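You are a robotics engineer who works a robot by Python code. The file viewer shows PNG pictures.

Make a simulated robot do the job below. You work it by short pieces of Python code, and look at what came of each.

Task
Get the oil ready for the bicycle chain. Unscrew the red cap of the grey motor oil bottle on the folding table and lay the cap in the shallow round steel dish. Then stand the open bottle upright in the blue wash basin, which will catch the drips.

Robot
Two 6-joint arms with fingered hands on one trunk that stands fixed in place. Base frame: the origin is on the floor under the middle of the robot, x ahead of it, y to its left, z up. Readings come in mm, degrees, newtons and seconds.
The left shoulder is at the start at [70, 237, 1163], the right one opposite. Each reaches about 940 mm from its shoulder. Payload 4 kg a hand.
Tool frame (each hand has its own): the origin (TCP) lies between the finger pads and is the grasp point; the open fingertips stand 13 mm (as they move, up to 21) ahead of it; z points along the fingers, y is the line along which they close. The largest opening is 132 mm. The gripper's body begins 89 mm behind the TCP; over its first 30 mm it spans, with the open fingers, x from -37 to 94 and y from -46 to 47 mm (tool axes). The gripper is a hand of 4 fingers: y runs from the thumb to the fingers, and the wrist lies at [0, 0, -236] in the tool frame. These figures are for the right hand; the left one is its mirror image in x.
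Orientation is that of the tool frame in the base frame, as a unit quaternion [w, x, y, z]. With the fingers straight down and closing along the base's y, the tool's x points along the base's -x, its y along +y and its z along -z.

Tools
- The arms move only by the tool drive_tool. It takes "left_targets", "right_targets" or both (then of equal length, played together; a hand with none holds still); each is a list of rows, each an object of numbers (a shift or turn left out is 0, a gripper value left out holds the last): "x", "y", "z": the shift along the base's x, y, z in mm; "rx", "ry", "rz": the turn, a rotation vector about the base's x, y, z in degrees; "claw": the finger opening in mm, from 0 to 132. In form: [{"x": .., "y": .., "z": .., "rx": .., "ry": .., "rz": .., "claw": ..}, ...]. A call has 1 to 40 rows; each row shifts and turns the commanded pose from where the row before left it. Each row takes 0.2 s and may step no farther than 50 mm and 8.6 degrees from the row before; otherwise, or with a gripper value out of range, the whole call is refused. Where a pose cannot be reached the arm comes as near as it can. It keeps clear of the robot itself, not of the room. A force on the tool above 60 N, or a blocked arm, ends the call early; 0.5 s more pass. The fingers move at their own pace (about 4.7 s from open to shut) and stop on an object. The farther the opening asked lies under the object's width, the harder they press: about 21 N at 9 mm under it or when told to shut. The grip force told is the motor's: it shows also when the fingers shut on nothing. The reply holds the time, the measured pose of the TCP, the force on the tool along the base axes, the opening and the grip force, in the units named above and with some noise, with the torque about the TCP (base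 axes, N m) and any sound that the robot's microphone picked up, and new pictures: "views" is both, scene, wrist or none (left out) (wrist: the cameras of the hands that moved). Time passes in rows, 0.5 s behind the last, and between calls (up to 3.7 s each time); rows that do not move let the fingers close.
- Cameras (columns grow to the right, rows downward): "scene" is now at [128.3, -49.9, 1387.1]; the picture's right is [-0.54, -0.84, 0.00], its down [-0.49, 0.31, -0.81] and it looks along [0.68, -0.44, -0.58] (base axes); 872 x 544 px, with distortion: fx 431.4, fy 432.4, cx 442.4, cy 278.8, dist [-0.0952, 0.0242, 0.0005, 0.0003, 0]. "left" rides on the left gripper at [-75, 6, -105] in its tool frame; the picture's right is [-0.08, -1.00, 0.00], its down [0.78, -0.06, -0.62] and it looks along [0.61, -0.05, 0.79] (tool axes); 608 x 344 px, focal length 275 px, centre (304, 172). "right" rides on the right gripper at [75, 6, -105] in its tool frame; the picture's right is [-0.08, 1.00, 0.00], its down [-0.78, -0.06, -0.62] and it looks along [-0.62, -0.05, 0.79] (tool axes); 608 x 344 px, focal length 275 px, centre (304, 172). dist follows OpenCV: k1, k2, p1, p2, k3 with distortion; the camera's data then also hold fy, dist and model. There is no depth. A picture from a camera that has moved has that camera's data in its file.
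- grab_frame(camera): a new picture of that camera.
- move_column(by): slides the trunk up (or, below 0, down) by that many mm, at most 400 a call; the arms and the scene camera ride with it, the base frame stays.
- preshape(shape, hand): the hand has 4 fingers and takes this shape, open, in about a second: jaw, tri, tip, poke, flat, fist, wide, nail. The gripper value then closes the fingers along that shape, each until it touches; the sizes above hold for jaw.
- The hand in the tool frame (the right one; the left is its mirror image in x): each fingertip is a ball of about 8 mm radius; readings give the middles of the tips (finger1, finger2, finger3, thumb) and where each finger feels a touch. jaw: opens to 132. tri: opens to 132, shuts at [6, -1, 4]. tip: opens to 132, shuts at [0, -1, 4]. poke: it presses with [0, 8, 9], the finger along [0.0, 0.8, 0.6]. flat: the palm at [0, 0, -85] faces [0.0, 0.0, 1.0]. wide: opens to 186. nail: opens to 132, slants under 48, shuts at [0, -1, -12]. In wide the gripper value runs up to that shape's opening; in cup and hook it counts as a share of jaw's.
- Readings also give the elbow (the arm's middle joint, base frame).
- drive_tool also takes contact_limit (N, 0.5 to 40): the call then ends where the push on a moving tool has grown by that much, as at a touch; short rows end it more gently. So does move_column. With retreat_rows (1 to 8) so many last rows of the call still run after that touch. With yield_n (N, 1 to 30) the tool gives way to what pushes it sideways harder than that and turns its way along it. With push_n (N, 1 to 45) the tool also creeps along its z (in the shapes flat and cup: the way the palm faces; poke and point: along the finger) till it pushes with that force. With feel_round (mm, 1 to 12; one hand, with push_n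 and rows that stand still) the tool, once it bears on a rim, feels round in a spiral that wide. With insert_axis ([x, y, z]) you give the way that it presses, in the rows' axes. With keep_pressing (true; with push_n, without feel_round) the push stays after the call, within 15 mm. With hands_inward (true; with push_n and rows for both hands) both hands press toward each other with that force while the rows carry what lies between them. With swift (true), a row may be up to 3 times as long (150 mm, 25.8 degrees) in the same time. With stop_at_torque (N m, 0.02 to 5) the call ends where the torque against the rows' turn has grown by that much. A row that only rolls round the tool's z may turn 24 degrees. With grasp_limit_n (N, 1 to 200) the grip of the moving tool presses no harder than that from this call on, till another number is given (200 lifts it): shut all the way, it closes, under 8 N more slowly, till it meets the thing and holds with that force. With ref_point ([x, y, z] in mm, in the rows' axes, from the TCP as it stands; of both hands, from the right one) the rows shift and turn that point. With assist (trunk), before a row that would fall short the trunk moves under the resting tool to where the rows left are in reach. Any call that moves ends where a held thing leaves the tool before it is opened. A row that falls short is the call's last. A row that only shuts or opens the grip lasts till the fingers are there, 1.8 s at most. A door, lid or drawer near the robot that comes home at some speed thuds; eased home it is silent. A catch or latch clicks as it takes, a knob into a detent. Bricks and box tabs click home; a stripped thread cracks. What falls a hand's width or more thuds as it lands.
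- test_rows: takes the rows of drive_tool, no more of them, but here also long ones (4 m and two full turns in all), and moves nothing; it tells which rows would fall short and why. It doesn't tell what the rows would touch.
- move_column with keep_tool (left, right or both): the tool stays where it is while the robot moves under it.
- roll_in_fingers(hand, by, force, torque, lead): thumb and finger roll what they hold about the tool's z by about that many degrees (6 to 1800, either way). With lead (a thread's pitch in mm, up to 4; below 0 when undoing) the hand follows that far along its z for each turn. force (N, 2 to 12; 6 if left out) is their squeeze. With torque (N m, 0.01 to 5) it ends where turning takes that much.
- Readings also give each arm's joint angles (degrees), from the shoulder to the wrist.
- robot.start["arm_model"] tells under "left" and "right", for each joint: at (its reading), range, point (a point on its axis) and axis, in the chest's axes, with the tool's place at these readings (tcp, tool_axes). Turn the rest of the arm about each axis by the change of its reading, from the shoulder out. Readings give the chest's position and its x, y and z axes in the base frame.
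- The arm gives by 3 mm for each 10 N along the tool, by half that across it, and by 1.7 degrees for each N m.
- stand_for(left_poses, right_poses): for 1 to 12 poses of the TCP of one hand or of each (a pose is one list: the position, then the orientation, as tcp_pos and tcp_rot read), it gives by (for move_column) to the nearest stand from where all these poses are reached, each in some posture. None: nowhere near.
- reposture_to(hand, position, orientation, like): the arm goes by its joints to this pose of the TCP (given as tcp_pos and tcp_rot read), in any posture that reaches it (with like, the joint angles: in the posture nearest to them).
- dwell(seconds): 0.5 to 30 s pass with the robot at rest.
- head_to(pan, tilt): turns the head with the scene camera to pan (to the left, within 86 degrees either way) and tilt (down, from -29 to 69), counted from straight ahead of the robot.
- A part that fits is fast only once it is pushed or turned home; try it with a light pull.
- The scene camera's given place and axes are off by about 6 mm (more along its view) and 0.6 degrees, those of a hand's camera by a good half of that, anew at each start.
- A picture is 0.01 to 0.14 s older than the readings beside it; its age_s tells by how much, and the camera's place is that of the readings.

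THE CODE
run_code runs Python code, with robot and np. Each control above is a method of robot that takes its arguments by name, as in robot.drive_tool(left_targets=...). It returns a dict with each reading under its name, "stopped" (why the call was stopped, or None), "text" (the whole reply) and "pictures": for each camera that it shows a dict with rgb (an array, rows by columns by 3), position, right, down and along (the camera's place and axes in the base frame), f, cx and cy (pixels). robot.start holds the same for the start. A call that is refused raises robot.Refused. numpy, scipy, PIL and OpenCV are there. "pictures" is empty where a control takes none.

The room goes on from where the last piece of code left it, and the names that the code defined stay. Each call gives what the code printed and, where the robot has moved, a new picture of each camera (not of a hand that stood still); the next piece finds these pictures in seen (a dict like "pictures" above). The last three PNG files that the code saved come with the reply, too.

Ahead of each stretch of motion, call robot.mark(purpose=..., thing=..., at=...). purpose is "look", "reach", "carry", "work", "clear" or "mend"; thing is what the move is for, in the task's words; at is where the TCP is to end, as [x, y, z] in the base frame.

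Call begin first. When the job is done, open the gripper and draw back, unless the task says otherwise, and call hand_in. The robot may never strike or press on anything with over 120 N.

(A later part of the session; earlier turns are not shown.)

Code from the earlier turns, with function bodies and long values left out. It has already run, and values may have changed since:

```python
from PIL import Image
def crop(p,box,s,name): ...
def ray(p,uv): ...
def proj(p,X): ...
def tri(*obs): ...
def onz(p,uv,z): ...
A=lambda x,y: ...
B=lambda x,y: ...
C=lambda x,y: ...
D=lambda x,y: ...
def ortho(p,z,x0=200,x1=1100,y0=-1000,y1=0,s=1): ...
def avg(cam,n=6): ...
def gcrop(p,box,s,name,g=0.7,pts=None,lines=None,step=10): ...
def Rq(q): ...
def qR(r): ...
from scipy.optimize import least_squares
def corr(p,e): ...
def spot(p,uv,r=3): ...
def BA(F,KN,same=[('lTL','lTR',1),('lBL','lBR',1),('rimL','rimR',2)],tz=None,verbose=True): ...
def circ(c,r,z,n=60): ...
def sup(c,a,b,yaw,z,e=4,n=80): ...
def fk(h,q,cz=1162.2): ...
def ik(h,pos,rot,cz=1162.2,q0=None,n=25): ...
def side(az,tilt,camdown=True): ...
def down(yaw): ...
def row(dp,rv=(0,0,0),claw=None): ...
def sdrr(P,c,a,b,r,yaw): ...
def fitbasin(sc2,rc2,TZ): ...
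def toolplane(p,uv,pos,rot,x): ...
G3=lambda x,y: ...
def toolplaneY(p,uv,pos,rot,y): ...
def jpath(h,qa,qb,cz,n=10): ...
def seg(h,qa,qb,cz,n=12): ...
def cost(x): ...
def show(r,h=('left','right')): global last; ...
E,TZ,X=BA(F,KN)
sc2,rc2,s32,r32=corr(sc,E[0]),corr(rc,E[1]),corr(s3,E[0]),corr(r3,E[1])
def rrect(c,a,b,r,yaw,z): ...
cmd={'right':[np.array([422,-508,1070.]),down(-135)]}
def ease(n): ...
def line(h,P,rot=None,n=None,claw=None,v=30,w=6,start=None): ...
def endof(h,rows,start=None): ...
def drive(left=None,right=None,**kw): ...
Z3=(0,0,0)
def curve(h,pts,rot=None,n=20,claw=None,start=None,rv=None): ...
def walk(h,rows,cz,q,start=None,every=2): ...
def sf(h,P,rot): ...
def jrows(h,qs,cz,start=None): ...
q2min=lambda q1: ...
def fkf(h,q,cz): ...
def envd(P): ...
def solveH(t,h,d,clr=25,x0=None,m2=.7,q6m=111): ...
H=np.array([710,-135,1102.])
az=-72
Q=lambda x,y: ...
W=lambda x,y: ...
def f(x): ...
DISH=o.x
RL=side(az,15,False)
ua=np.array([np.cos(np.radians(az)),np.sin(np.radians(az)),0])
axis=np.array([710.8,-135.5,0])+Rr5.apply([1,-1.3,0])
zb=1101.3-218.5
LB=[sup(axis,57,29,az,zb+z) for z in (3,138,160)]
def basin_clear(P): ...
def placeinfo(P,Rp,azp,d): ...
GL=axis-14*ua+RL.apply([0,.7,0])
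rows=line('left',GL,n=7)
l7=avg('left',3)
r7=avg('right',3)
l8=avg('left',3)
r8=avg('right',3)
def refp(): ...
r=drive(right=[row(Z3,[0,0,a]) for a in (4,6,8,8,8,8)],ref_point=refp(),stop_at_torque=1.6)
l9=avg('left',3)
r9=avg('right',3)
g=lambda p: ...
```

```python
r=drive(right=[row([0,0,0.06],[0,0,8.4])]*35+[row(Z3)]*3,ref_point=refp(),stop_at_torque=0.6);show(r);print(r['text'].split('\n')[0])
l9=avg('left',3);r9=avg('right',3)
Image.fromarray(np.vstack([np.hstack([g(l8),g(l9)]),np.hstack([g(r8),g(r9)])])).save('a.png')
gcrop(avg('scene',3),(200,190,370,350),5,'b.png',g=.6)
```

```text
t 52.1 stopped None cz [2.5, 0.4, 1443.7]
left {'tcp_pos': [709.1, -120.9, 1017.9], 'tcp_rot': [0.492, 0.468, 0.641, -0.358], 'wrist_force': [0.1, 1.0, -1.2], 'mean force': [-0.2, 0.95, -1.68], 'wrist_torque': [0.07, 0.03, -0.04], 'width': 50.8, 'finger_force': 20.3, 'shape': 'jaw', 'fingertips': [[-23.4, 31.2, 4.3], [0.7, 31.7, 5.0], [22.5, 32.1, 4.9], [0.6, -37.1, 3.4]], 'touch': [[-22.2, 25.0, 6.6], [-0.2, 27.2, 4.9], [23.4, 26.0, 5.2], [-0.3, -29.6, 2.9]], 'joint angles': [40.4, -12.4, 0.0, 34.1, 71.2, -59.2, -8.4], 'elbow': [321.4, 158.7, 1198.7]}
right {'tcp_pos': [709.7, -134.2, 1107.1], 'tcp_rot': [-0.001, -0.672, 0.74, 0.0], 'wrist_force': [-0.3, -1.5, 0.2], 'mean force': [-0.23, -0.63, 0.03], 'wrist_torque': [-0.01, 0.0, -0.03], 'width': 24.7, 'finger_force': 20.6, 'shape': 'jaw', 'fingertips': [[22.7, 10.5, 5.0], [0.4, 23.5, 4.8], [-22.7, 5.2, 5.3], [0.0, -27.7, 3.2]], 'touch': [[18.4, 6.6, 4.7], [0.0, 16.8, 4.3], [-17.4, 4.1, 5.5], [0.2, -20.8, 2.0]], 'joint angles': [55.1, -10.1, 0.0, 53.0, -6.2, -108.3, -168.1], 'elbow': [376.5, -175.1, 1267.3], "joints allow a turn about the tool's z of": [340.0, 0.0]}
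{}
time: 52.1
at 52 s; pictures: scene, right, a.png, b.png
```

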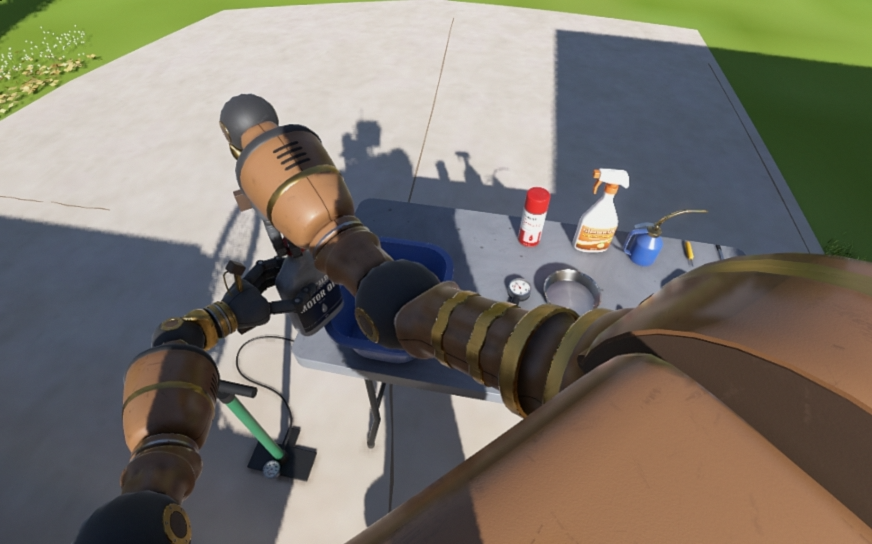

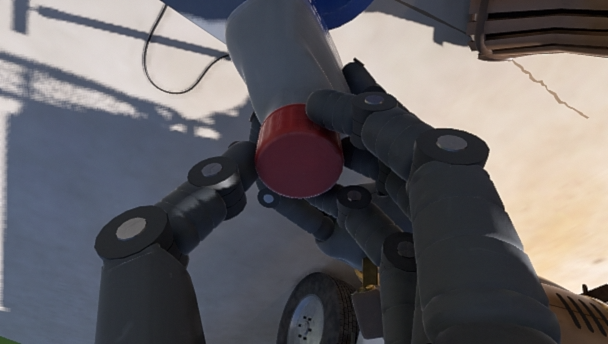

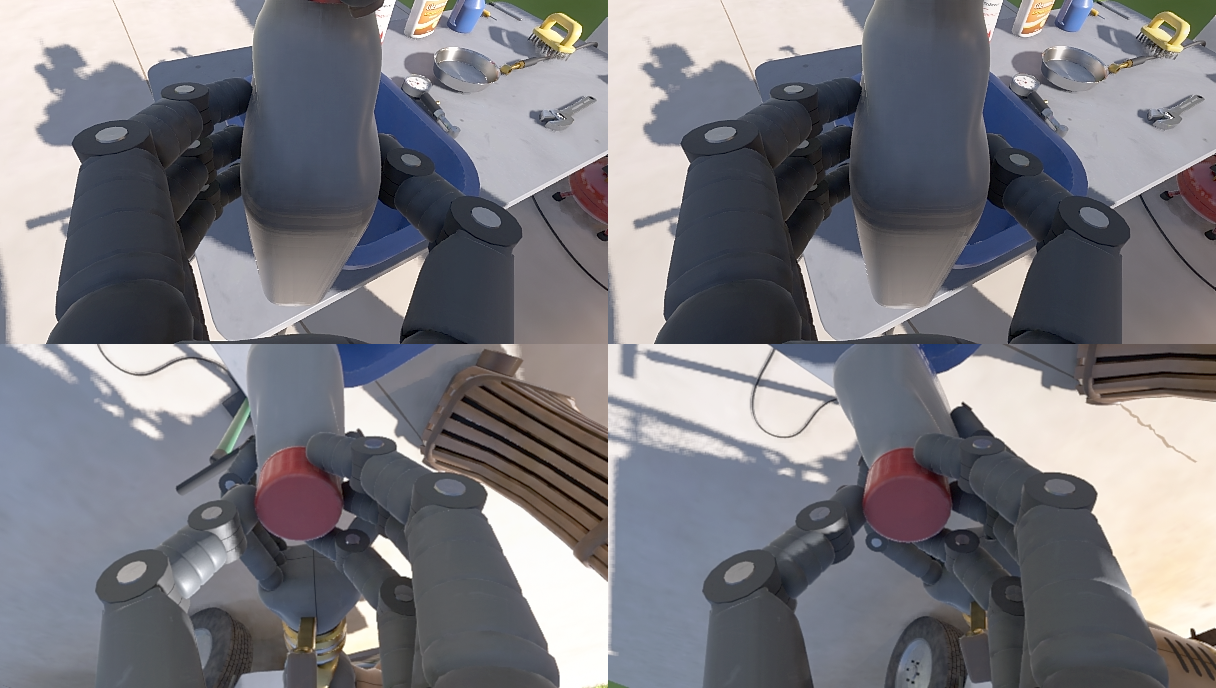

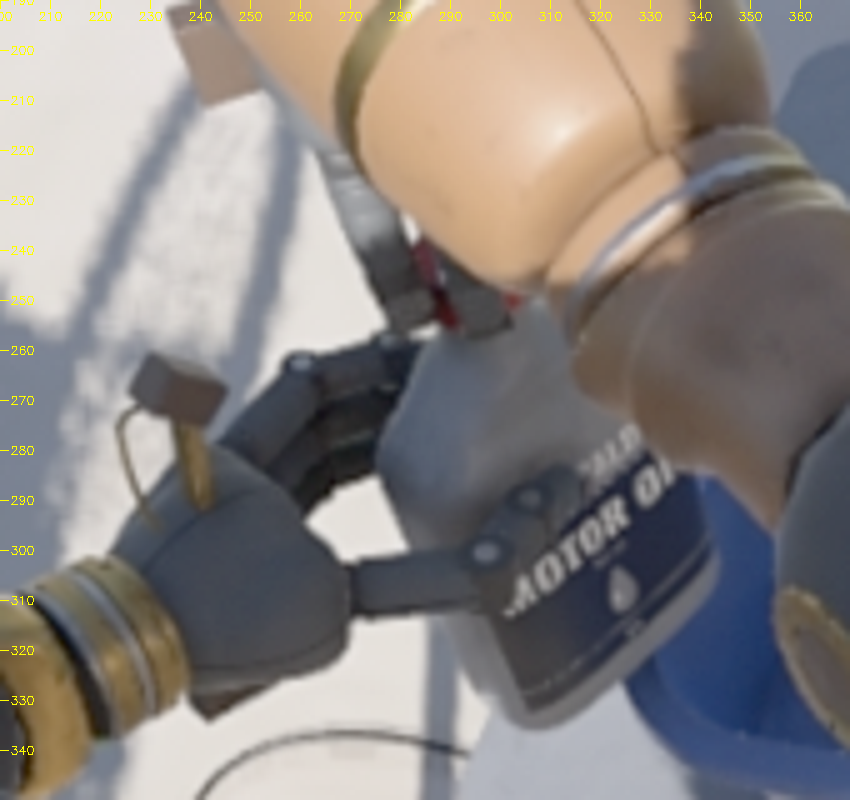

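```python
print(r['text'])
r=robot.dwell(seconds=0.5);show(r)
gcrop(l9,(200,0,440,120),5,'a.png',g=.6)
gcrop(r9,(200,0,440,220),4,'b.png',g=.5)
```

```text
time: 52.1
left_tcp_pos: [709.1, -120.9, 1017.9]
left_tcp_rot: [0.492, 0.468, 0.641, -0.358]
left_wrist_force: [0.1, 1.0, -1.2]
left_mean force: [-0.2, 0.95, -1.68]
left_wrist_torque: [0.07, 0.03, -0.04]
left_width: 50.8
left_finger_force: 20.3
left_shape: jaw
left_fingertips: [[-23.4, 31.2, 4.3], [0.7, 31.7, 5.0], [22.5, 32.1, 4.9], [0.6, -37.1, 3.4]]
left_touch: [[-22.2, 25.0, 6.6], [-0.2, 27.2, 4.9], [23.4, 26.0, 5.2], [-0.3, -29.6, 2.9]]
left_joint angles: [40.4, -12.4, 0.0, 34.1, 71.2, -59.2, -8.4]
left_elbow: [321.4, 158.7, 1198.7]
right_tcp_pos: [709.7, -134.2, 1107.1]
right_tcp_rot: [-0.001, -0.672, 0.74, 0.0]
right_wrist_force: [-0.3, -1.5, 0.2]
right_mean force: [-0.23, -0.63, 0.03]
right_wrist_torque: [-0.01, 0.0, -0.03]
right_width: 24.7
right_finger_force: 20.6
right_shape: jaw
right_fingertips: [[22.7, 10.5, 5.0], [0.4, 23.5, 4.8], [-22.7, 5.2, 5.3], [0.0, -27.7, 3.2]]
right_touch: [[18.4, 6.6, 4.7], [0.0, 16.8, 4.3], [-17.4, 4.1, 5.5], [0.2, -20.8, 2.0]]
right_joint angles: [55.1, -10.1, 0.0, 53.0, -6.2, -108.3, -168.1]
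right_elbow: [376.5, -175.1, 1267.3]
right joints allow a turn about the tool's z of: [340.0, 0.0]
trunk travel left (down, up): [-925.0, 15.0]
chest position: [2.5, 0.4, 1443.7]
chest axes: [[1.0, 0.0, -0.0014], [0.0, 1.0, 0.0001], [0.0014, -0.0001, 1.0]]
head pan, tilt: [-34.9, 50.0]
t 52.6 stopped None cz [2.4, 0.4, 1443.7]
left {'tcp_pos': [709.1, -120.8, 1017.9], 'tcp_rot': [0.492, 0.468, 0.641, -0.358], 'wrist_force': [0.4, 1.0, -1.3], 'mean force': [0.15, 0.67, -1.8], 'wrist_torque': [0.05, 0.04, -0.02], 'width': 50.8, 'finger_force': 20.5, 'shape': 'jaw', 'fingertips': [[-23.4, 31.2, 4.3], [0.7, 31.7, 5.0], [22.5, 32.1, 4.9], [0.6, -37.1, 3.4]], 'touch': [[-22.1, 25.2, 6.4], [0.4, 26.6, 5.3], [22.3, 25.8, 4.9], [-0.5, -30.2, 3.1]], 'joint angles': [40.4, -12.4, 0.0, 34.1, 71.2, -59.2, -8.4], 'elbow': [321.4, 158.7, 1198.7]}
right {'tcp_pos': [709.7, -134.2, 1107.2], 'tcp_rot': [-0.001, -0.671, 0.741, -0.001], 'wrist_force': [0.0, -0.8, 0.6], 'mean force': [0.11, -0.83, 0.16], 'wrist_torque': [0.01, 0.01, -0.03], 'width': 24.7, 'finger_force': 20.9, 'shape': 'jaw', 'fingertips': [[22.7, 10.5, 5.0], [0.4, 23.5, 4.8], [-22.7, 5.2, 5.3], [0.0, -27.7, 3.2]], 'touch': [[19.1, 7.1, 4.8], [-0.3, 16.7, 5.2], [-17.0, 4.3, 5.8], [0.4, -20.4, 2.9]], 'joint angles': [55.0, -10.1, 0.0, 53.0, -6.2, -108.3, -168.0], 'elbow': [376.5, -175.1, 1267.3]}
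{}
at 53 s; pictures: scene, a.png, b.png
```

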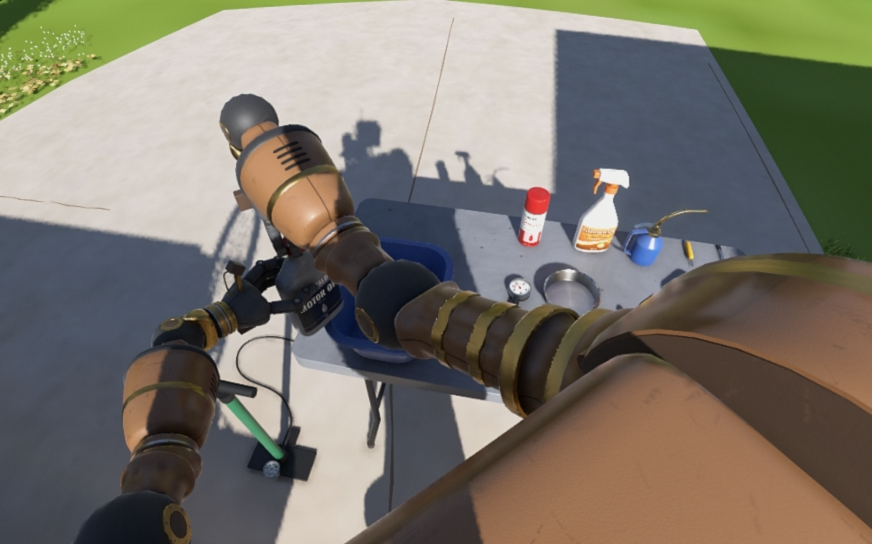

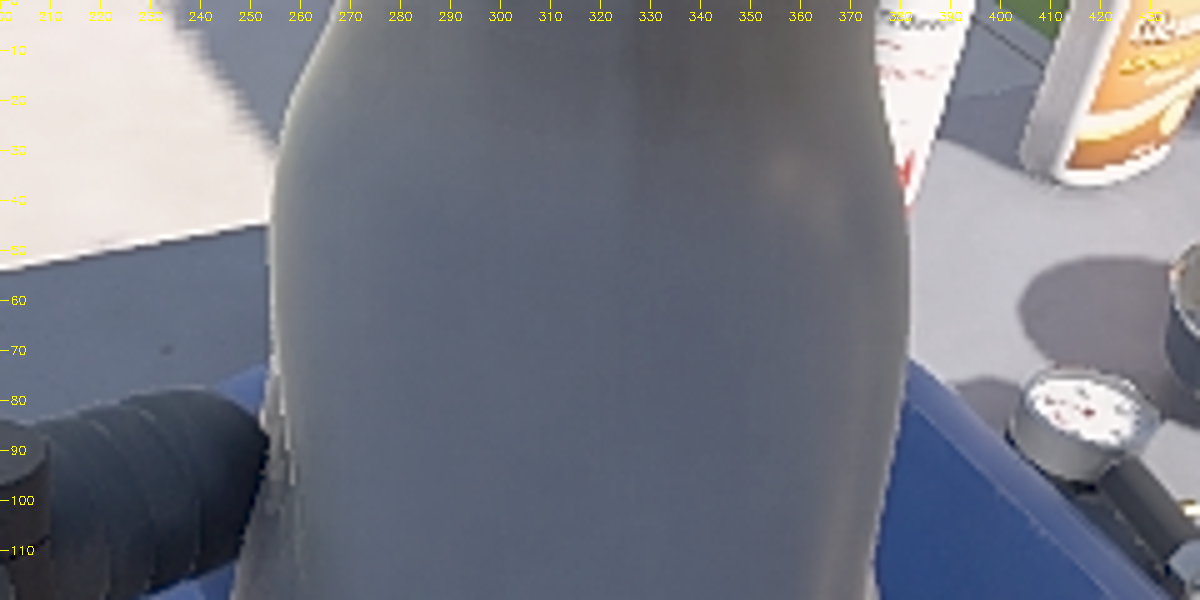

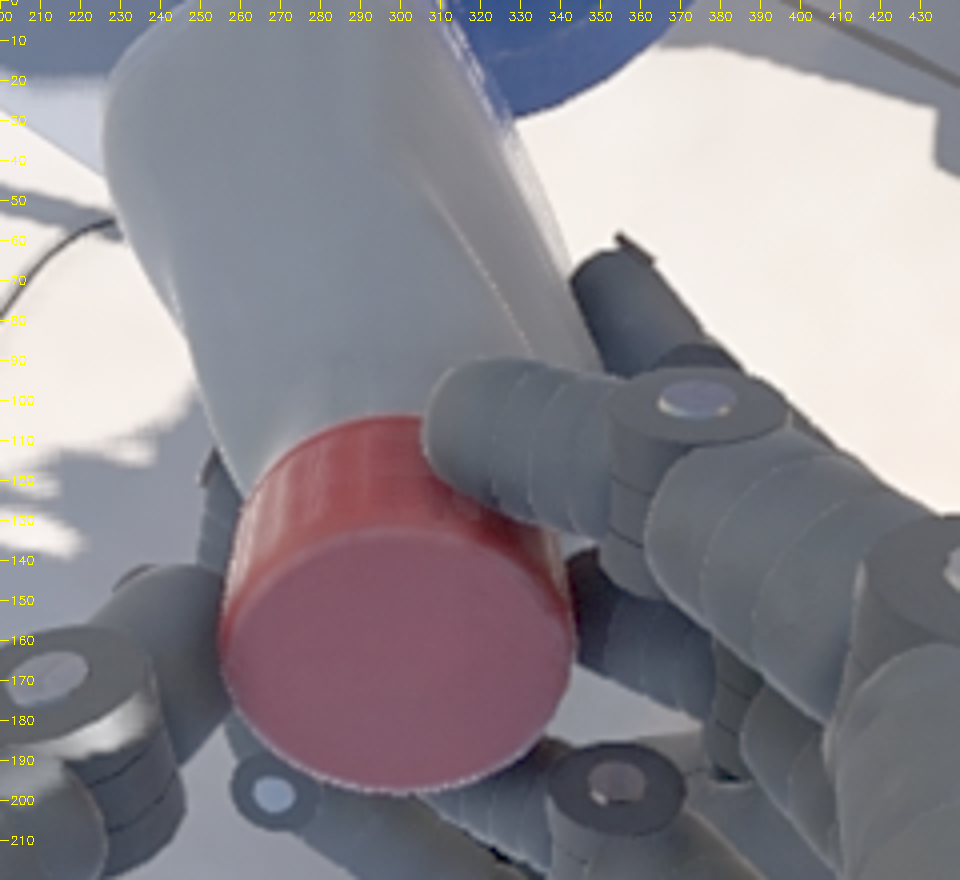

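```python
robot.mark(purpose="work",thing="lift the red cap off the neck",at=[710,-134,1130])
r=drive(right=[row([0,0,a]) for a in (3,4,5,5,5,4)],contact_limit=5);show(r)
l9=avg('left',3);r9=avg('right',3)
gcrop(r9,(200,0,440,220),4,'a.png',g=.5)
gcrop(avg('scene',3),(200,190,370,350),5,'b.png',g=.6)
```

```text
t 54.3 stopped None cz [2.5, 0.4, 1443.7]
left {'tcp_pos': [709.3, -121.1, 1017.8], 'tcp_rot': [0.492, 0.468, 0.642, -0.357], 'wrist_force': [-0.2, -0.6, -2.3], 'wrist_torque': [0.14, 0.05, -0.03], 'width': 50.8, 'finger_force': 21.0, 'shape': 'jaw', 'fingertips': [[-23.4, 31.2, 4.3], [0.7, 31.7, 5.0], [22.5, 32.1, 4.9], [0.6, -37.1, 3.4]], 'touch': [[-21.9, 25.0, 7.0], [0.2, 26.8, 5.1], [23.0, 26.1, 4.9], [0.4, -30.7, 2.8]], 'joint angles': [40.5, -12.4, 0.0, 34.1, 71.1, -59.2, -8.3], 'elbow': [321.4, 158.7, 1198.7]}
right {'tcp_pos': [711.5, -134.6, 1133.1], 'tcp_rot': [-0.001, -0.671, 0.741, -0.001], 'wrist_force': [-0.7, 0.3, -0.3], 'wrist_torque': [0.0, -0.03, -0.02], 'width': 24.7, 'finger_force': 21.1, 'shape': 'jaw', 'fingertips': [[22.7, 10.5, 5.0], [0.4, 23.5, 4.8], [-22.7, 5.2, 5.3], [0.0, -27.7, 3.2]], 'touch': [[18.6, 7.2, 4.8], [0.1, 18.2, 5.4], [-17.0, 4.0, 5.5], [-0.3, -20.8, 2.7]], 'joint angles': [56.7, -10.2, 0.0, 54.3, -6.1, -111.2, -168.0], 'elbow': [380.6, -172.3, 1275.5], "joints allow a turn about the tool's z of": [340.0, 0.0]}
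{}
at 54 s; pictures: scene, right, a.png, b.png
```

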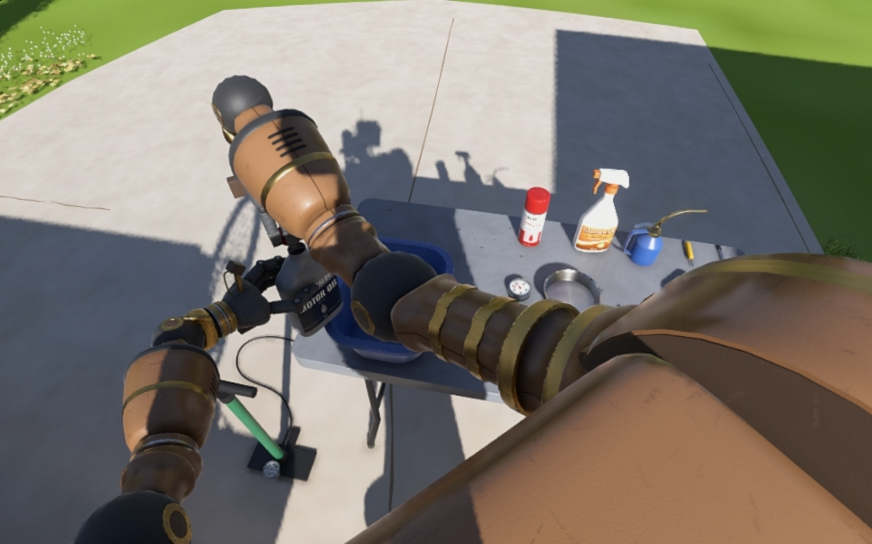

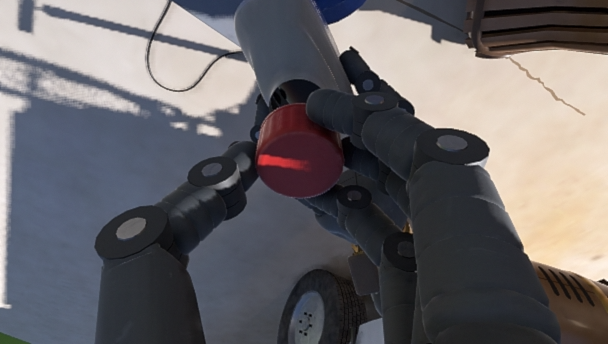

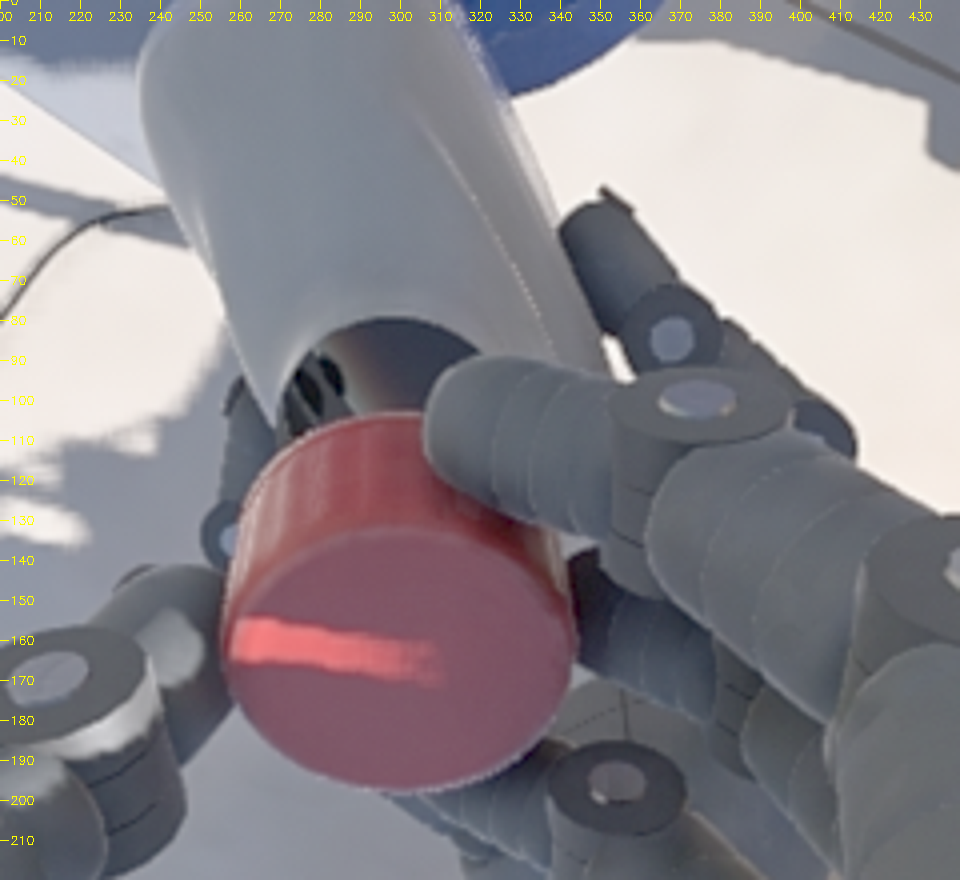

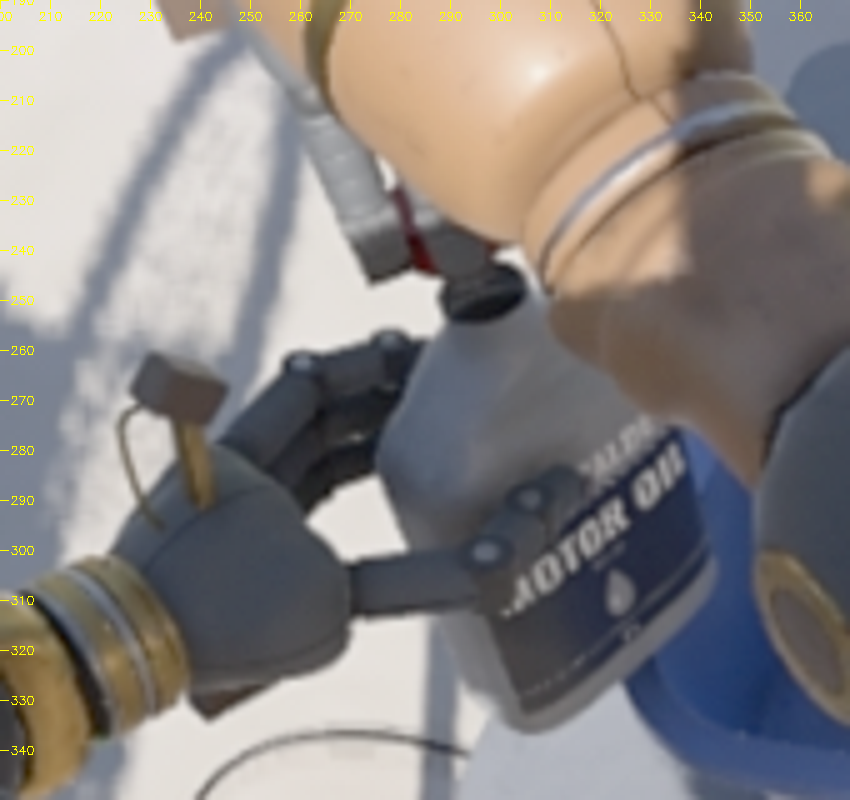

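```python
cmd['right']=[np.array(last['right_tcp_pos']),down(84.2)]
for cz in (1443,1380,1320,1260,1190):
    q,e=ik('left',np.array(last['left_tcp_pos']),RL,cz,q0=last['left_joint angles']);print(cz,q,round(e,1),round(q[1]-q2min(q[0]),1))
RD=down(20);PD=np.array([DISH[0],DISH[1],0])-RD.apply([0,5,0])
rows=curve('right',[[712,-290,1126],[665,-470,1098],[585,-620,1072],[PD[0],PD[1],1055]],RD,n=20)
walk('right',rows,1443,last['right_joint angles'])
t=robot.test_rows(right_targets=rows)['text'];print(t)
assert t.startswith('every row')
robot.mark(purpose="carry",thing="red cap, to the steel dish",at=[float(PD[0]),float(PD[1]),760])
r=drive(right=rows);show(r)
```

```text
1443 [ 40.9 -12.2   0.   32.8  71.9 -59.   -9.1] 0.0 3.9
1380 [ 36.4 -13.6   0.   51.4  63.1 -64.1   5.8] 0.0 1.2
1320 [ 36.  -14.8   0.   61.8  58.  -68.6  15.7] 0.0 -0.1
1260 [ 37.6 -15.9   0.   69.   54.5 -72.7  23.9] 0.0 -0.8
1190 [ 41.5 -16.9   0.   74.4  51.7 -77.1  32.3] 0.0 -0.7
1 [ 711.8 -177.1 1132.4] [  56.1   -6.     0.    55.7   -3.6 -111.9 -166.5] 0.0
3 [ 712.  -234.7 1129.7] [  55.5   -0.3    0.    56.7   -0.2 -112.2 -164.3] 0.0
5 [ 711.6 -303.  1124.9] [  55.6    6.5    0.    55.2    3.9 -111.  -161.6] 0.0
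7 [ 697.2 -378.2 1114.5] [  53.8   14.1    0.    55.5    8.8 -109.9 -158.5] 0.0
9 [ 670.5 -455.  1100.6] [  50.6   22.3    0.    56.3   14.7 -108.5 -154.9] 0.0
11 [ 639.6 -528.5 1088. ] [  47.9   30.1    0.    54.9   20.5 -105.9 -151.6] 0.0
13 [ 601.1 -595.4 1076.2] [  44.4   37.6    0.    53.5   26.6 -103.1 -148.4] 0.0
15 [ 562.2 -651.2 1066.8] [  40.9   44.     0.    51.5   32.2 -100.1 -145.8] 0.0
17 [ 524.8 -694.6 1059.8] [  37.2   49.4    0.    49.9   37.6  -97.4 -143.7] 0.0
19 [ 495.2 -724.6 1055. ] [  34.    53.3    0.    48.6   41.8  -95.3 -142.2] 0.0
every row is in reach
right fingertips at the last pose, as now bent (base frame): [[468.0, -723.0, 1048.0], [486.0, -703.0, 1048.0], [513.0, -712.0, 1048.0], [503.0, -751.0, 1050.0]]
t 58.7 stopped None cz [2.3, -1.5, 1443.6]
left {'tcp_pos': [709.4, -122.7, 1018.5], 'tcp_rot': [0.492, 0.468, 0.642, -0.357], 'wrist_force': [-0.2, 0.9, -1.5], 'wrist_torque': [0.1, 0.03, 0.02], 'width': 50.8, 'finger_force': 21.0, 'shape': 'jaw', 'fingertips': [[-23.4, 31.2, 4.3], [0.7, 31.7, 5.0], [22.5, 32.1, 4.9], [0.6, -37.1, 3.4]], 'touch': [[-22.7, 25.3, 5.7], [-0.2, 27.3, 4.3], [23.0, 26.1, 5.3], [-0.1, -29.8, 3.2]], 'joint angles': [40.5, -12.4, 0.0, 34.1, 71.1, -59.2, -8.3], 'elbow': [321.4, 158.7, 1198.7]}
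right {'tcp_pos': [495.0, -726.1, 1054.7], 'tcp_rot': [0.001, -0.173, 0.985, 0.0], 'wrist_force': [-0.5, 1.2, 0.4], 'wrist_torque': [0.05, -0.01, -0.03], 'width': 25.0, 'finger_force': 21.3, 'shape': 'jaw', 'fingertips': [[23.1, 11.1, 4.4], [0.4, 23.5, 4.8], [-22.7, 5.2, 5.3], [0.1, -26.7, 2.7]], 'touch': [[19.5, 8.6, 4.5], [-0.1, 17.3, 4.7], [-17.1, 4.0, 5.3], [0.5, -20.7, 2.8]], 'joint angles': [33.9, 53.6, 0.0, 48.7, 42.2, -95.3, -142.2], 'elbow': [215.1, -527.0, 1283.7], "joints allow a turn about the tool's z of": [310.0, -30.0]}
{}
at 59 s; pictures: scene, right
```

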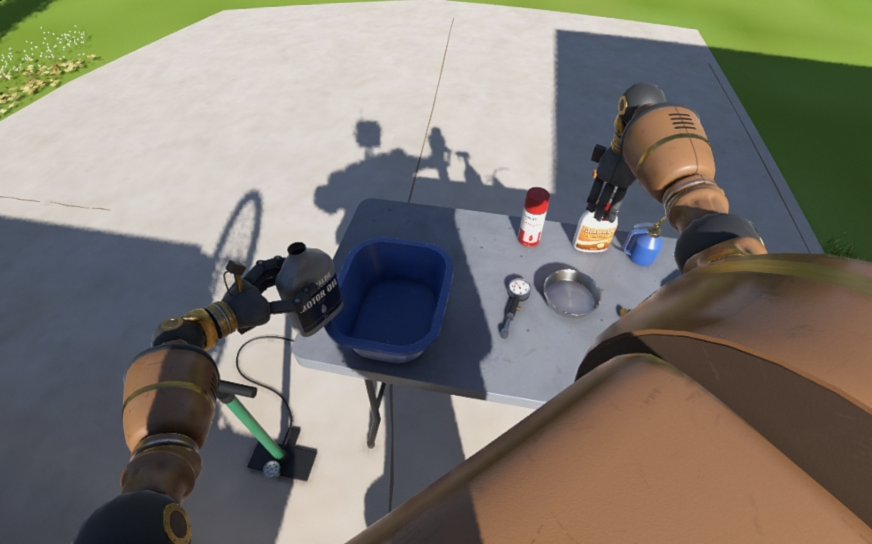

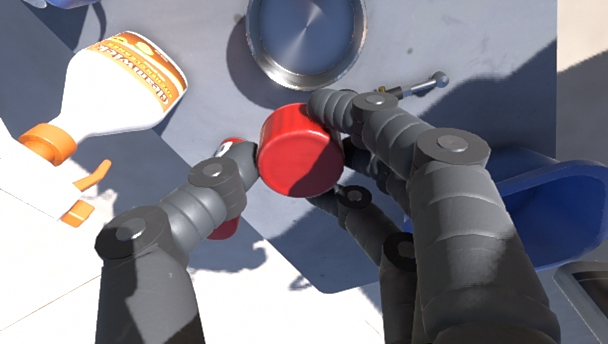

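```python
s10=avg('scene');s102=corr(s10,E[0]);r10=avg('right',3)
Pl=np.array(last['left_tcp_pos']);Rl_=Rq(last['left_tcp_rot'])
ax=Pl+14*ua-RL.apply([0,1.5,0]);HB=137
LB=[sup(ax,57,29,az,Pl[2]-HB+z) for z in (3,138)]+[circ(ax,16,Pl[2]-HB+210)]
gcrop(s102,(250,220,370,350),8,'a.png',g=.6,lines=LB)
gcrop(corr(r10,E[1]),(220,0,400,120),6,'b.png',g=.8,lines=[circ(DISH,DISH[3],DISH[2])],pts=[X['dish']])
print(tri((corr(r10,E[1]),(306,29.5)),(r32,(436.2,85.3)),(rc2,B(423,497))))
for a2,dz in ((-76,0),(-76,15),(-78,15),(-80,25)):
  print(a2,dz)
  for cz in (1443,1380,1320,1260,1190):
    q,e=ik('left',Pl+[0,0,dz],side(a2,15,False),cz,q0=last['left_joint angles']);print('  ',cz,q,round(e,1),round(q[1]-q2min(q[0]),1))
```

```text
(array([ 494.8, -720.6,  751.4]), [3.0, 1.8, 1.2])
-76 0
   1443 [ 48.9 -11.4   0.   18.4  76.4 -61.  -17. ] 0.0 6.7
   1380 [ 40.2 -12.8   0.   45.1  65.6 -66.8   2.2] 0.0 3.1
   1320 [ 39.2 -13.9   0.   56.7  60.8 -71.1  12.6] 0.0 1.7
   1260 [ 40.6 -14.9   0.   64.3  57.7 -75.   21.1] 0.0 1.1
   1190 [ 44.1 -15.8   0.   70.   55.3 -79.   29.5] 0.0 1.2
-76 15
   1443 [ 44.7 -11.8   0.   29.1  72.2 -62.7 -10. ] 0.0 5.3
   1380 [ 39.7 -13.    0.   48.5  64.2 -67.9   5.1] 0.0 2.7
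   1320 [ 39.4 -14.1   0.   58.9  59.9 -72.1  14.9] 0.0 1.5
   1260 [ 41.2 -15.1   0.   65.8  57.1 -75.9  23. ] 0.0 1.0
   1190 [ 45.1 -15.9   0.   70.8  54.9 -79.8  31.2] 0.0 1.3
-78 15
   1443 [ 48.9 -11.3   0.   21.3  74.4 -63.6 -14.2] 0.0 6.7
   1380 [ 41.7 -12.6   0.   45.2  65.5 -69.2   3.2] 0.0 3.7
   1320 [ 41.  -13.6   0.   56.2  61.4 -73.4  13.2] 0.0 2.5
   1260 [ 42.6 -14.5   0.   63.3  58.7 -77.1  21.4] 0.0 2.0
   1190 [ 46.5 -15.3   0.   68.5  56.8 -80.8  29.7] 0.0 2.2
-80 25
   1443 [ 51.3 -11.2   0.   18.5  74.6 -65.4 -14.9] 0.0 7.5
   1380 [ 43.4 -12.3   0.   43.8  65.9 -71.2   3. ] 0.0 4.4
   1320 [ 42.9 -13.3   0.   54.7  62.2 -75.3  13. ] 0.0 3.3
   1260 [ 44.6 -14.1   0.   61.7  59.9 -78.8  21.1] 0.0 2.9
   1190 [ 48.6 -14.8   0.   66.5  58.4 -82.2  29.3] 0.0 3.2
at 59 s; pictures: a.png, b.png
```

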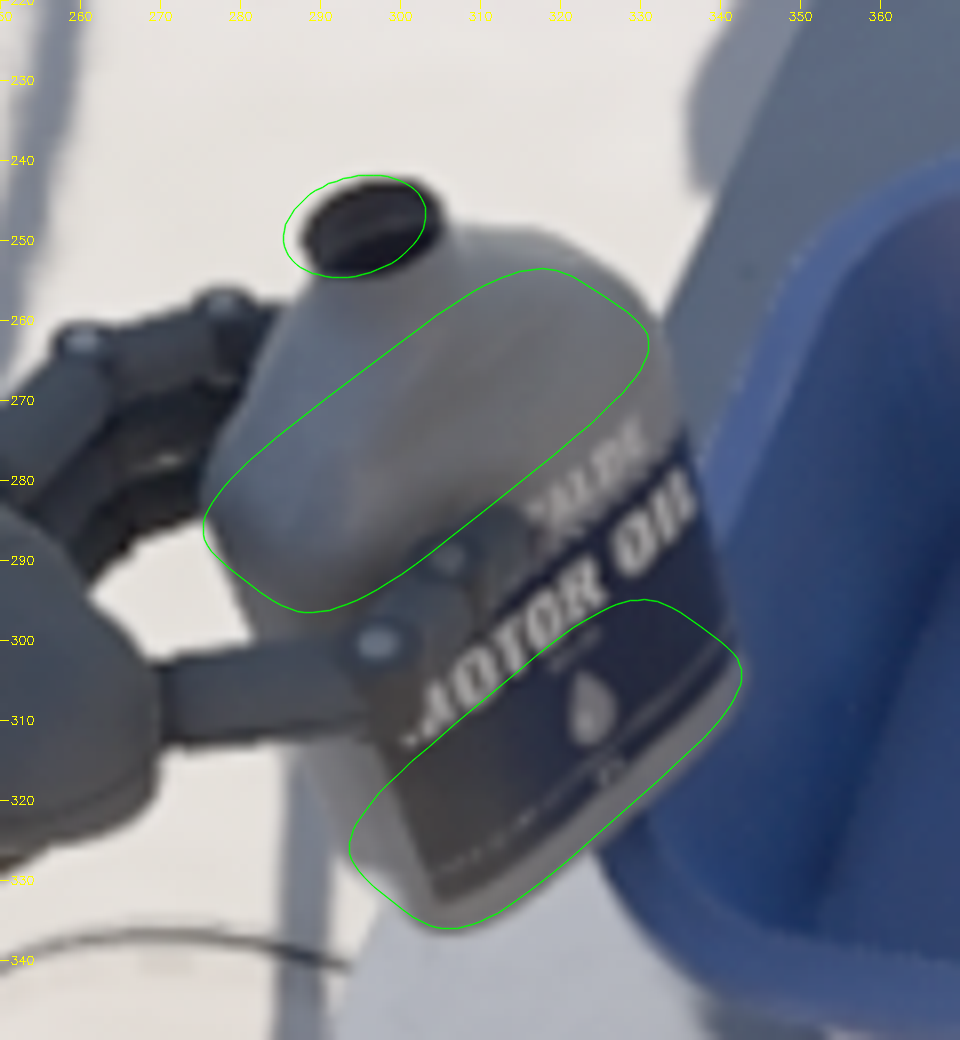

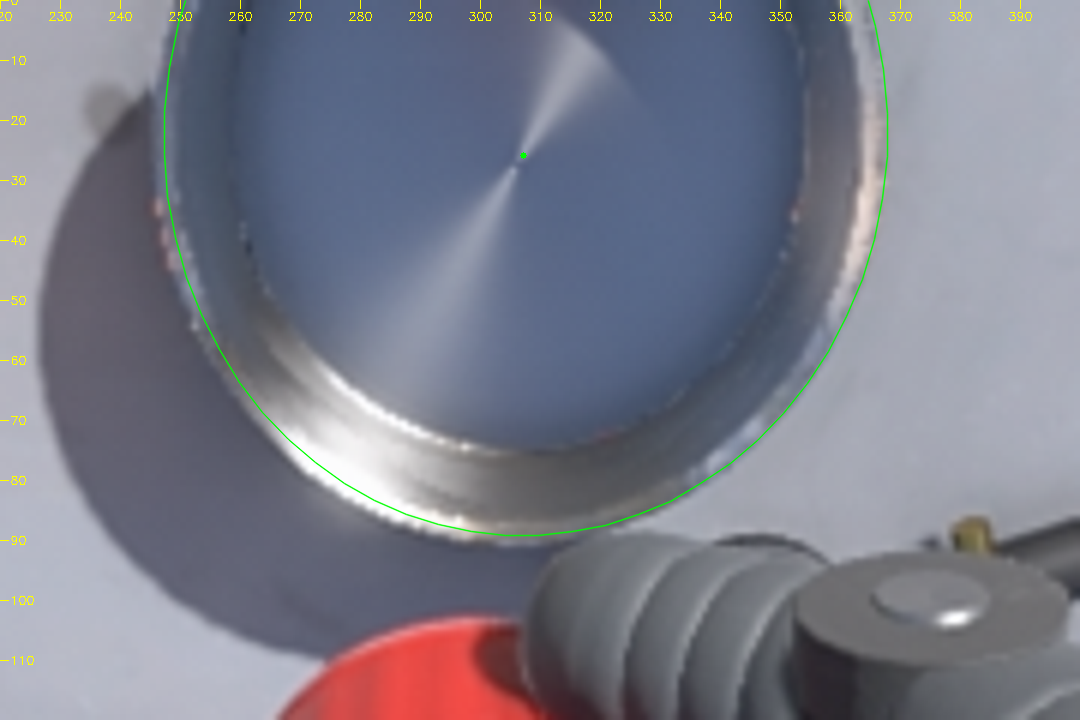

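```python
cmd['left']=[Pl.copy(),RL]
robot.mark(purpose="carry",thing="open bottle, turned toward the basin",at=(Pl+[0,0,15]).tolist())
r=drive(left=line('left',Pl+[0,0,15],side(-77.5,15,False),n=3));show(r,'left')
robot.mark(purpose="carry",thing="red cap, to the steel dish",at=[float(PD[0]),float(PD[1]),760])
r=robot.move_column(by=-245,keep_tool='left');show(r)
```

```text
t 59.8 stopped None cz [2.6, -1.1, 1443.5]
left {'tcp_pos': [708.8, -122.5, 1035.9], 'tcp_rot': [0.473, 0.497, 0.62, -0.38], 'wrist_force': [0.2, -0.7, -8.3], 'wrist_torque': [0.12, -0.02, -0.03], 'width': 50.8, 'finger_force': 21.3, 'shape': 'jaw', 'fingertips': [[-23.4, 31.2, 4.3], [0.7, 31.7, 5.0], [22.5, 32.1, 4.9], [0.6, -37.1, 3.4]], 'touch': [[-22.3, 24.8, 6.2], [0.2, 26.5, 5.0], [23.0, 26.5, 5.2], [0.1, -30.6, 3.2]], 'joint angles': [46.1, -11.7, 0.0, 27.3, 72.2, -63.9, -10.5], 'elbow': [341.8, 161.8, 1221.7], "joints allow a turn about the tool's z of": [160.0, -180.0]}
{}
t 64.1 stopped None cz [1.1, -0.7, 1197.6]
left {'tcp_pos': [709.9, -123.1, 1035.8], 'tcp_rot': [0.475, 0.495, 0.619, -0.383], 'wrist_force': [-0.2, -0.1, -6.9], 'wrist_torque': [0.11, 0.02, 0.0], 'width': 50.8, 'finger_force': 20.6, 'shape': 'jaw', 'fingertips': [[-23.2, 29.9, 4.2], [0.7, 31.7, 5.0], [22.5, 32.1, 4.9], [0.6, -37.1, 3.4]], 'touch': [[-21.5, 25.4, 5.9], [0.5, 27.0, 4.8], [23.4, 27.0, 5.2], [-0.7, -30.0, 3.5]], 'joint angles': [45.9, -15.5, 0.0, 69.1, 56.3, -80.3, 29.9], 'elbow': [340.0, 139.2, 982.4]}
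right {'tcp_pos': [494.5, -726.6, 810.7], 'tcp_rot': [0.001, -0.174, 0.985, -0.001], 'wrist_force': [-0.6, -0.2, -0.6], 'wrist_torque': [0.01, -0.02, 0.01], 'width': 25.0, 'finger_force': 21.0, 'shape': 'jaw', 'fingertips': [[23.1, 11.1, 4.4], [0.4, 23.5, 4.8], [-22.7, 5.2, 5.3], [0.1, -26.7, 2.7]], 'touch': [[18.8, 8.7, 5.4], [0.4, 17.6, 4.6], [-16.5, 4.9, 4.6], [-0.4, -20.9, 3.6]], 'joint angles': [34.0, 53.6, 0.0, 48.9, 42.1, -95.5, -142.2], 'elbow': [213.9, -525.9, 1037.4]}
{}
at 64 s; pictures: scene, right, left
```

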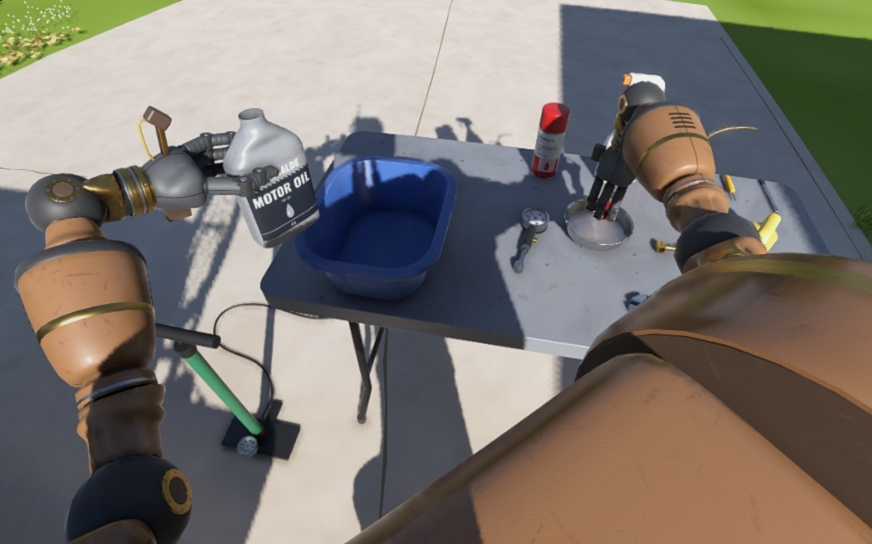

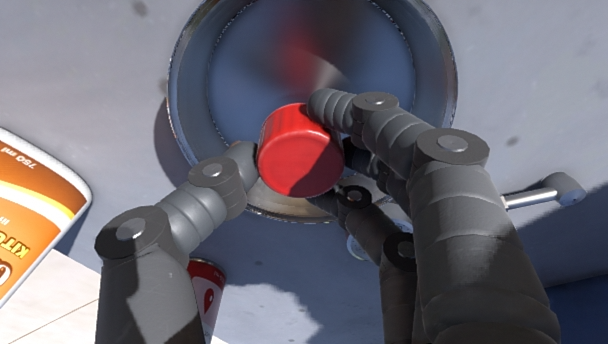

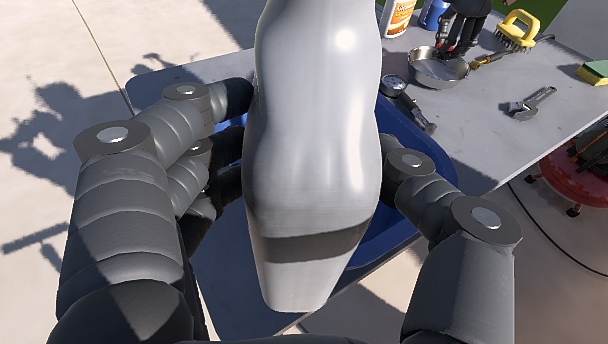

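```python
l11=avg('left',3)
def sync(h,rot=None): cmd[h]=[np.array(last[h+'_tcp_pos']),rot or Rq(last[h+'_tcp_rot'])]
sync('right',RD)
r=drive(right=[row([0,0,-5])]*7+[row([0,0,-3])]+[row([0,0,-1.8])]*11,contact_limit=2.5);show(r)
```

```text
t 67.2 stopped stopped in row 13 (right hand): the force on the tool changed by as much as was asked; the commanded pose now lies on the row's line, as far along as the tool got cz [1.1, -0.7, 1197.6]
left {'tcp_pos': [709.5, -122.9, 1036.4], 'tcp_rot': [0.474, 0.495, 0.619, -0.382], 'wrist_force': [0.1, -0.5, -7.6], 'wrist_torque': [0.14, 0.03, -0.01], 'width': 50.8, 'finger_force': 21.0, 'shape': 'jaw', 'fingertips': [[-23.2, 29.9, 4.2], [0.7, 31.7, 5.0], [22.5, 32.1, 4.9], [0.6, -37.1, 3.4]], 'touch': [[-22.5, 25.5, 5.8], [-0.1, 26.4, 4.4], [23.3, 26.6, 4.8], [0.0, -29.8, 3.1]], 'joint angles': [45.8, -15.5, 0.0, 69.0, 56.4, -80.3, 29.9], 'elbow': [339.7, 139.6, 977.5]}
right {'tcp_pos': [494.6, -723.7, 770.9], 'tcp_rot': [0.001, -0.174, 0.985, 0.0], 'wrist_force': [-0.1, -0.4, -0.6], 'wrist_torque': [0.0, 0.0, 0.01], 'width': 25.7, 'finger_force': 21.0, 'shape': 'jaw', 'fingertips': [[23.1, 11.1, 4.4], [-0.2, 23.1, 3.9], [-22.7, 5.2, 5.3], [0.1, -26.7, 2.7]], 'touch': [[18.3, 7.9, 4.8], [-0.6, 18.0, 4.3], [-17.4, 4.0, 5.3], [-0.2, -20.7, 3.5]], 'joint angles': [34.0, 51.1, 0.0, 43.7, 40.1, -90.5, -144.3], 'elbow': [221.2, -515.7, 1031.3], "joints allow a turn about the tool's z of": [310.0, -20.0]}
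{'stopped in row 13 (right hand)': "the force on the tool changed by as much as was asked; the commanded pose now lies on the row's line, as far along as the tool got"}
at 67 s; pictures: scene, right
```

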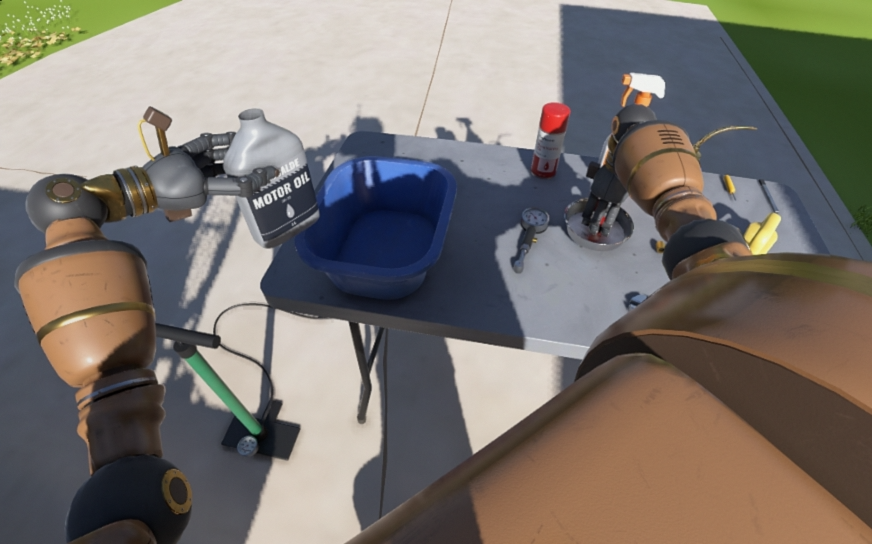

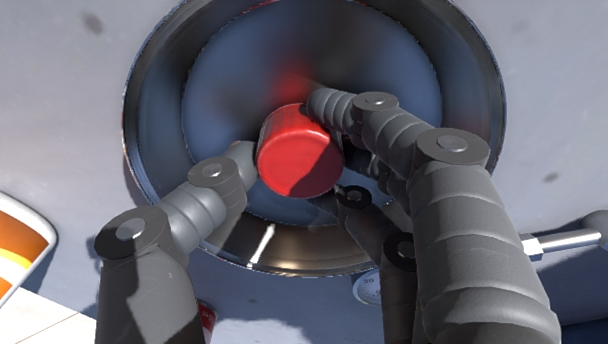

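```python
r12=avg('right',4);r122=corr(r12,E[1]);r102=corr(r10,E[1]);l12=avg('left',3)
V=lambda x,y:(220+x/6,y/6)
fl=[(r102,V(*p)) for p in ((232,120),(265,295),(390,425),(540,452),(690,400),(775,270),(803,110))]+[(r122,p) for p in ((182,110),(193,65),(225,25),(400,25),(430,70),(441,110),(280,224),(188,152))]+[(r32,Q(*p)) for p in ((740,575),(860,606),(1120,340),(1090,245),(990,207))]
def f(x): return [np.linalg.norm(onz(p,uv,x[2])[:2]-x[:2])-x[3] for p,uv in fl]
o=least_squares(f,[495,-722,750,62]);print(o.x,o.fun)
P=np.array(last['right_tcp_pos']);cc=P+RD.apply([0,-1.5,0])
gcrop(r122,(110,0,520,290),3,'a.png',g=.6,lines=[circ(o.x,o.x[3],o.x[2]),circ(DISH,DISH[3],DISH[2]),circ(cc,19,P[2]+6.3),circ(cc,19,P[2]-14.7)],step=20)
Image.fromarray(np.hstack([g(l9)[:,200:420],g(l11)[:,200:420],g(l12)[:,200:420]])).resize((1320,688)).save('b.png')
```

```text
[ 494.5 -720.7  753.6   63.6] [-0.6  1.1  1.4  0.4  2.3 -0.7 -1.1 -0.2  0.1  0.4  0.2 -1.3 -0.3  0.6
  0.6  2.6 -1.3 -3.5 -0.2 -0.5]
at 67 s; pictures: a.png, b.png
```

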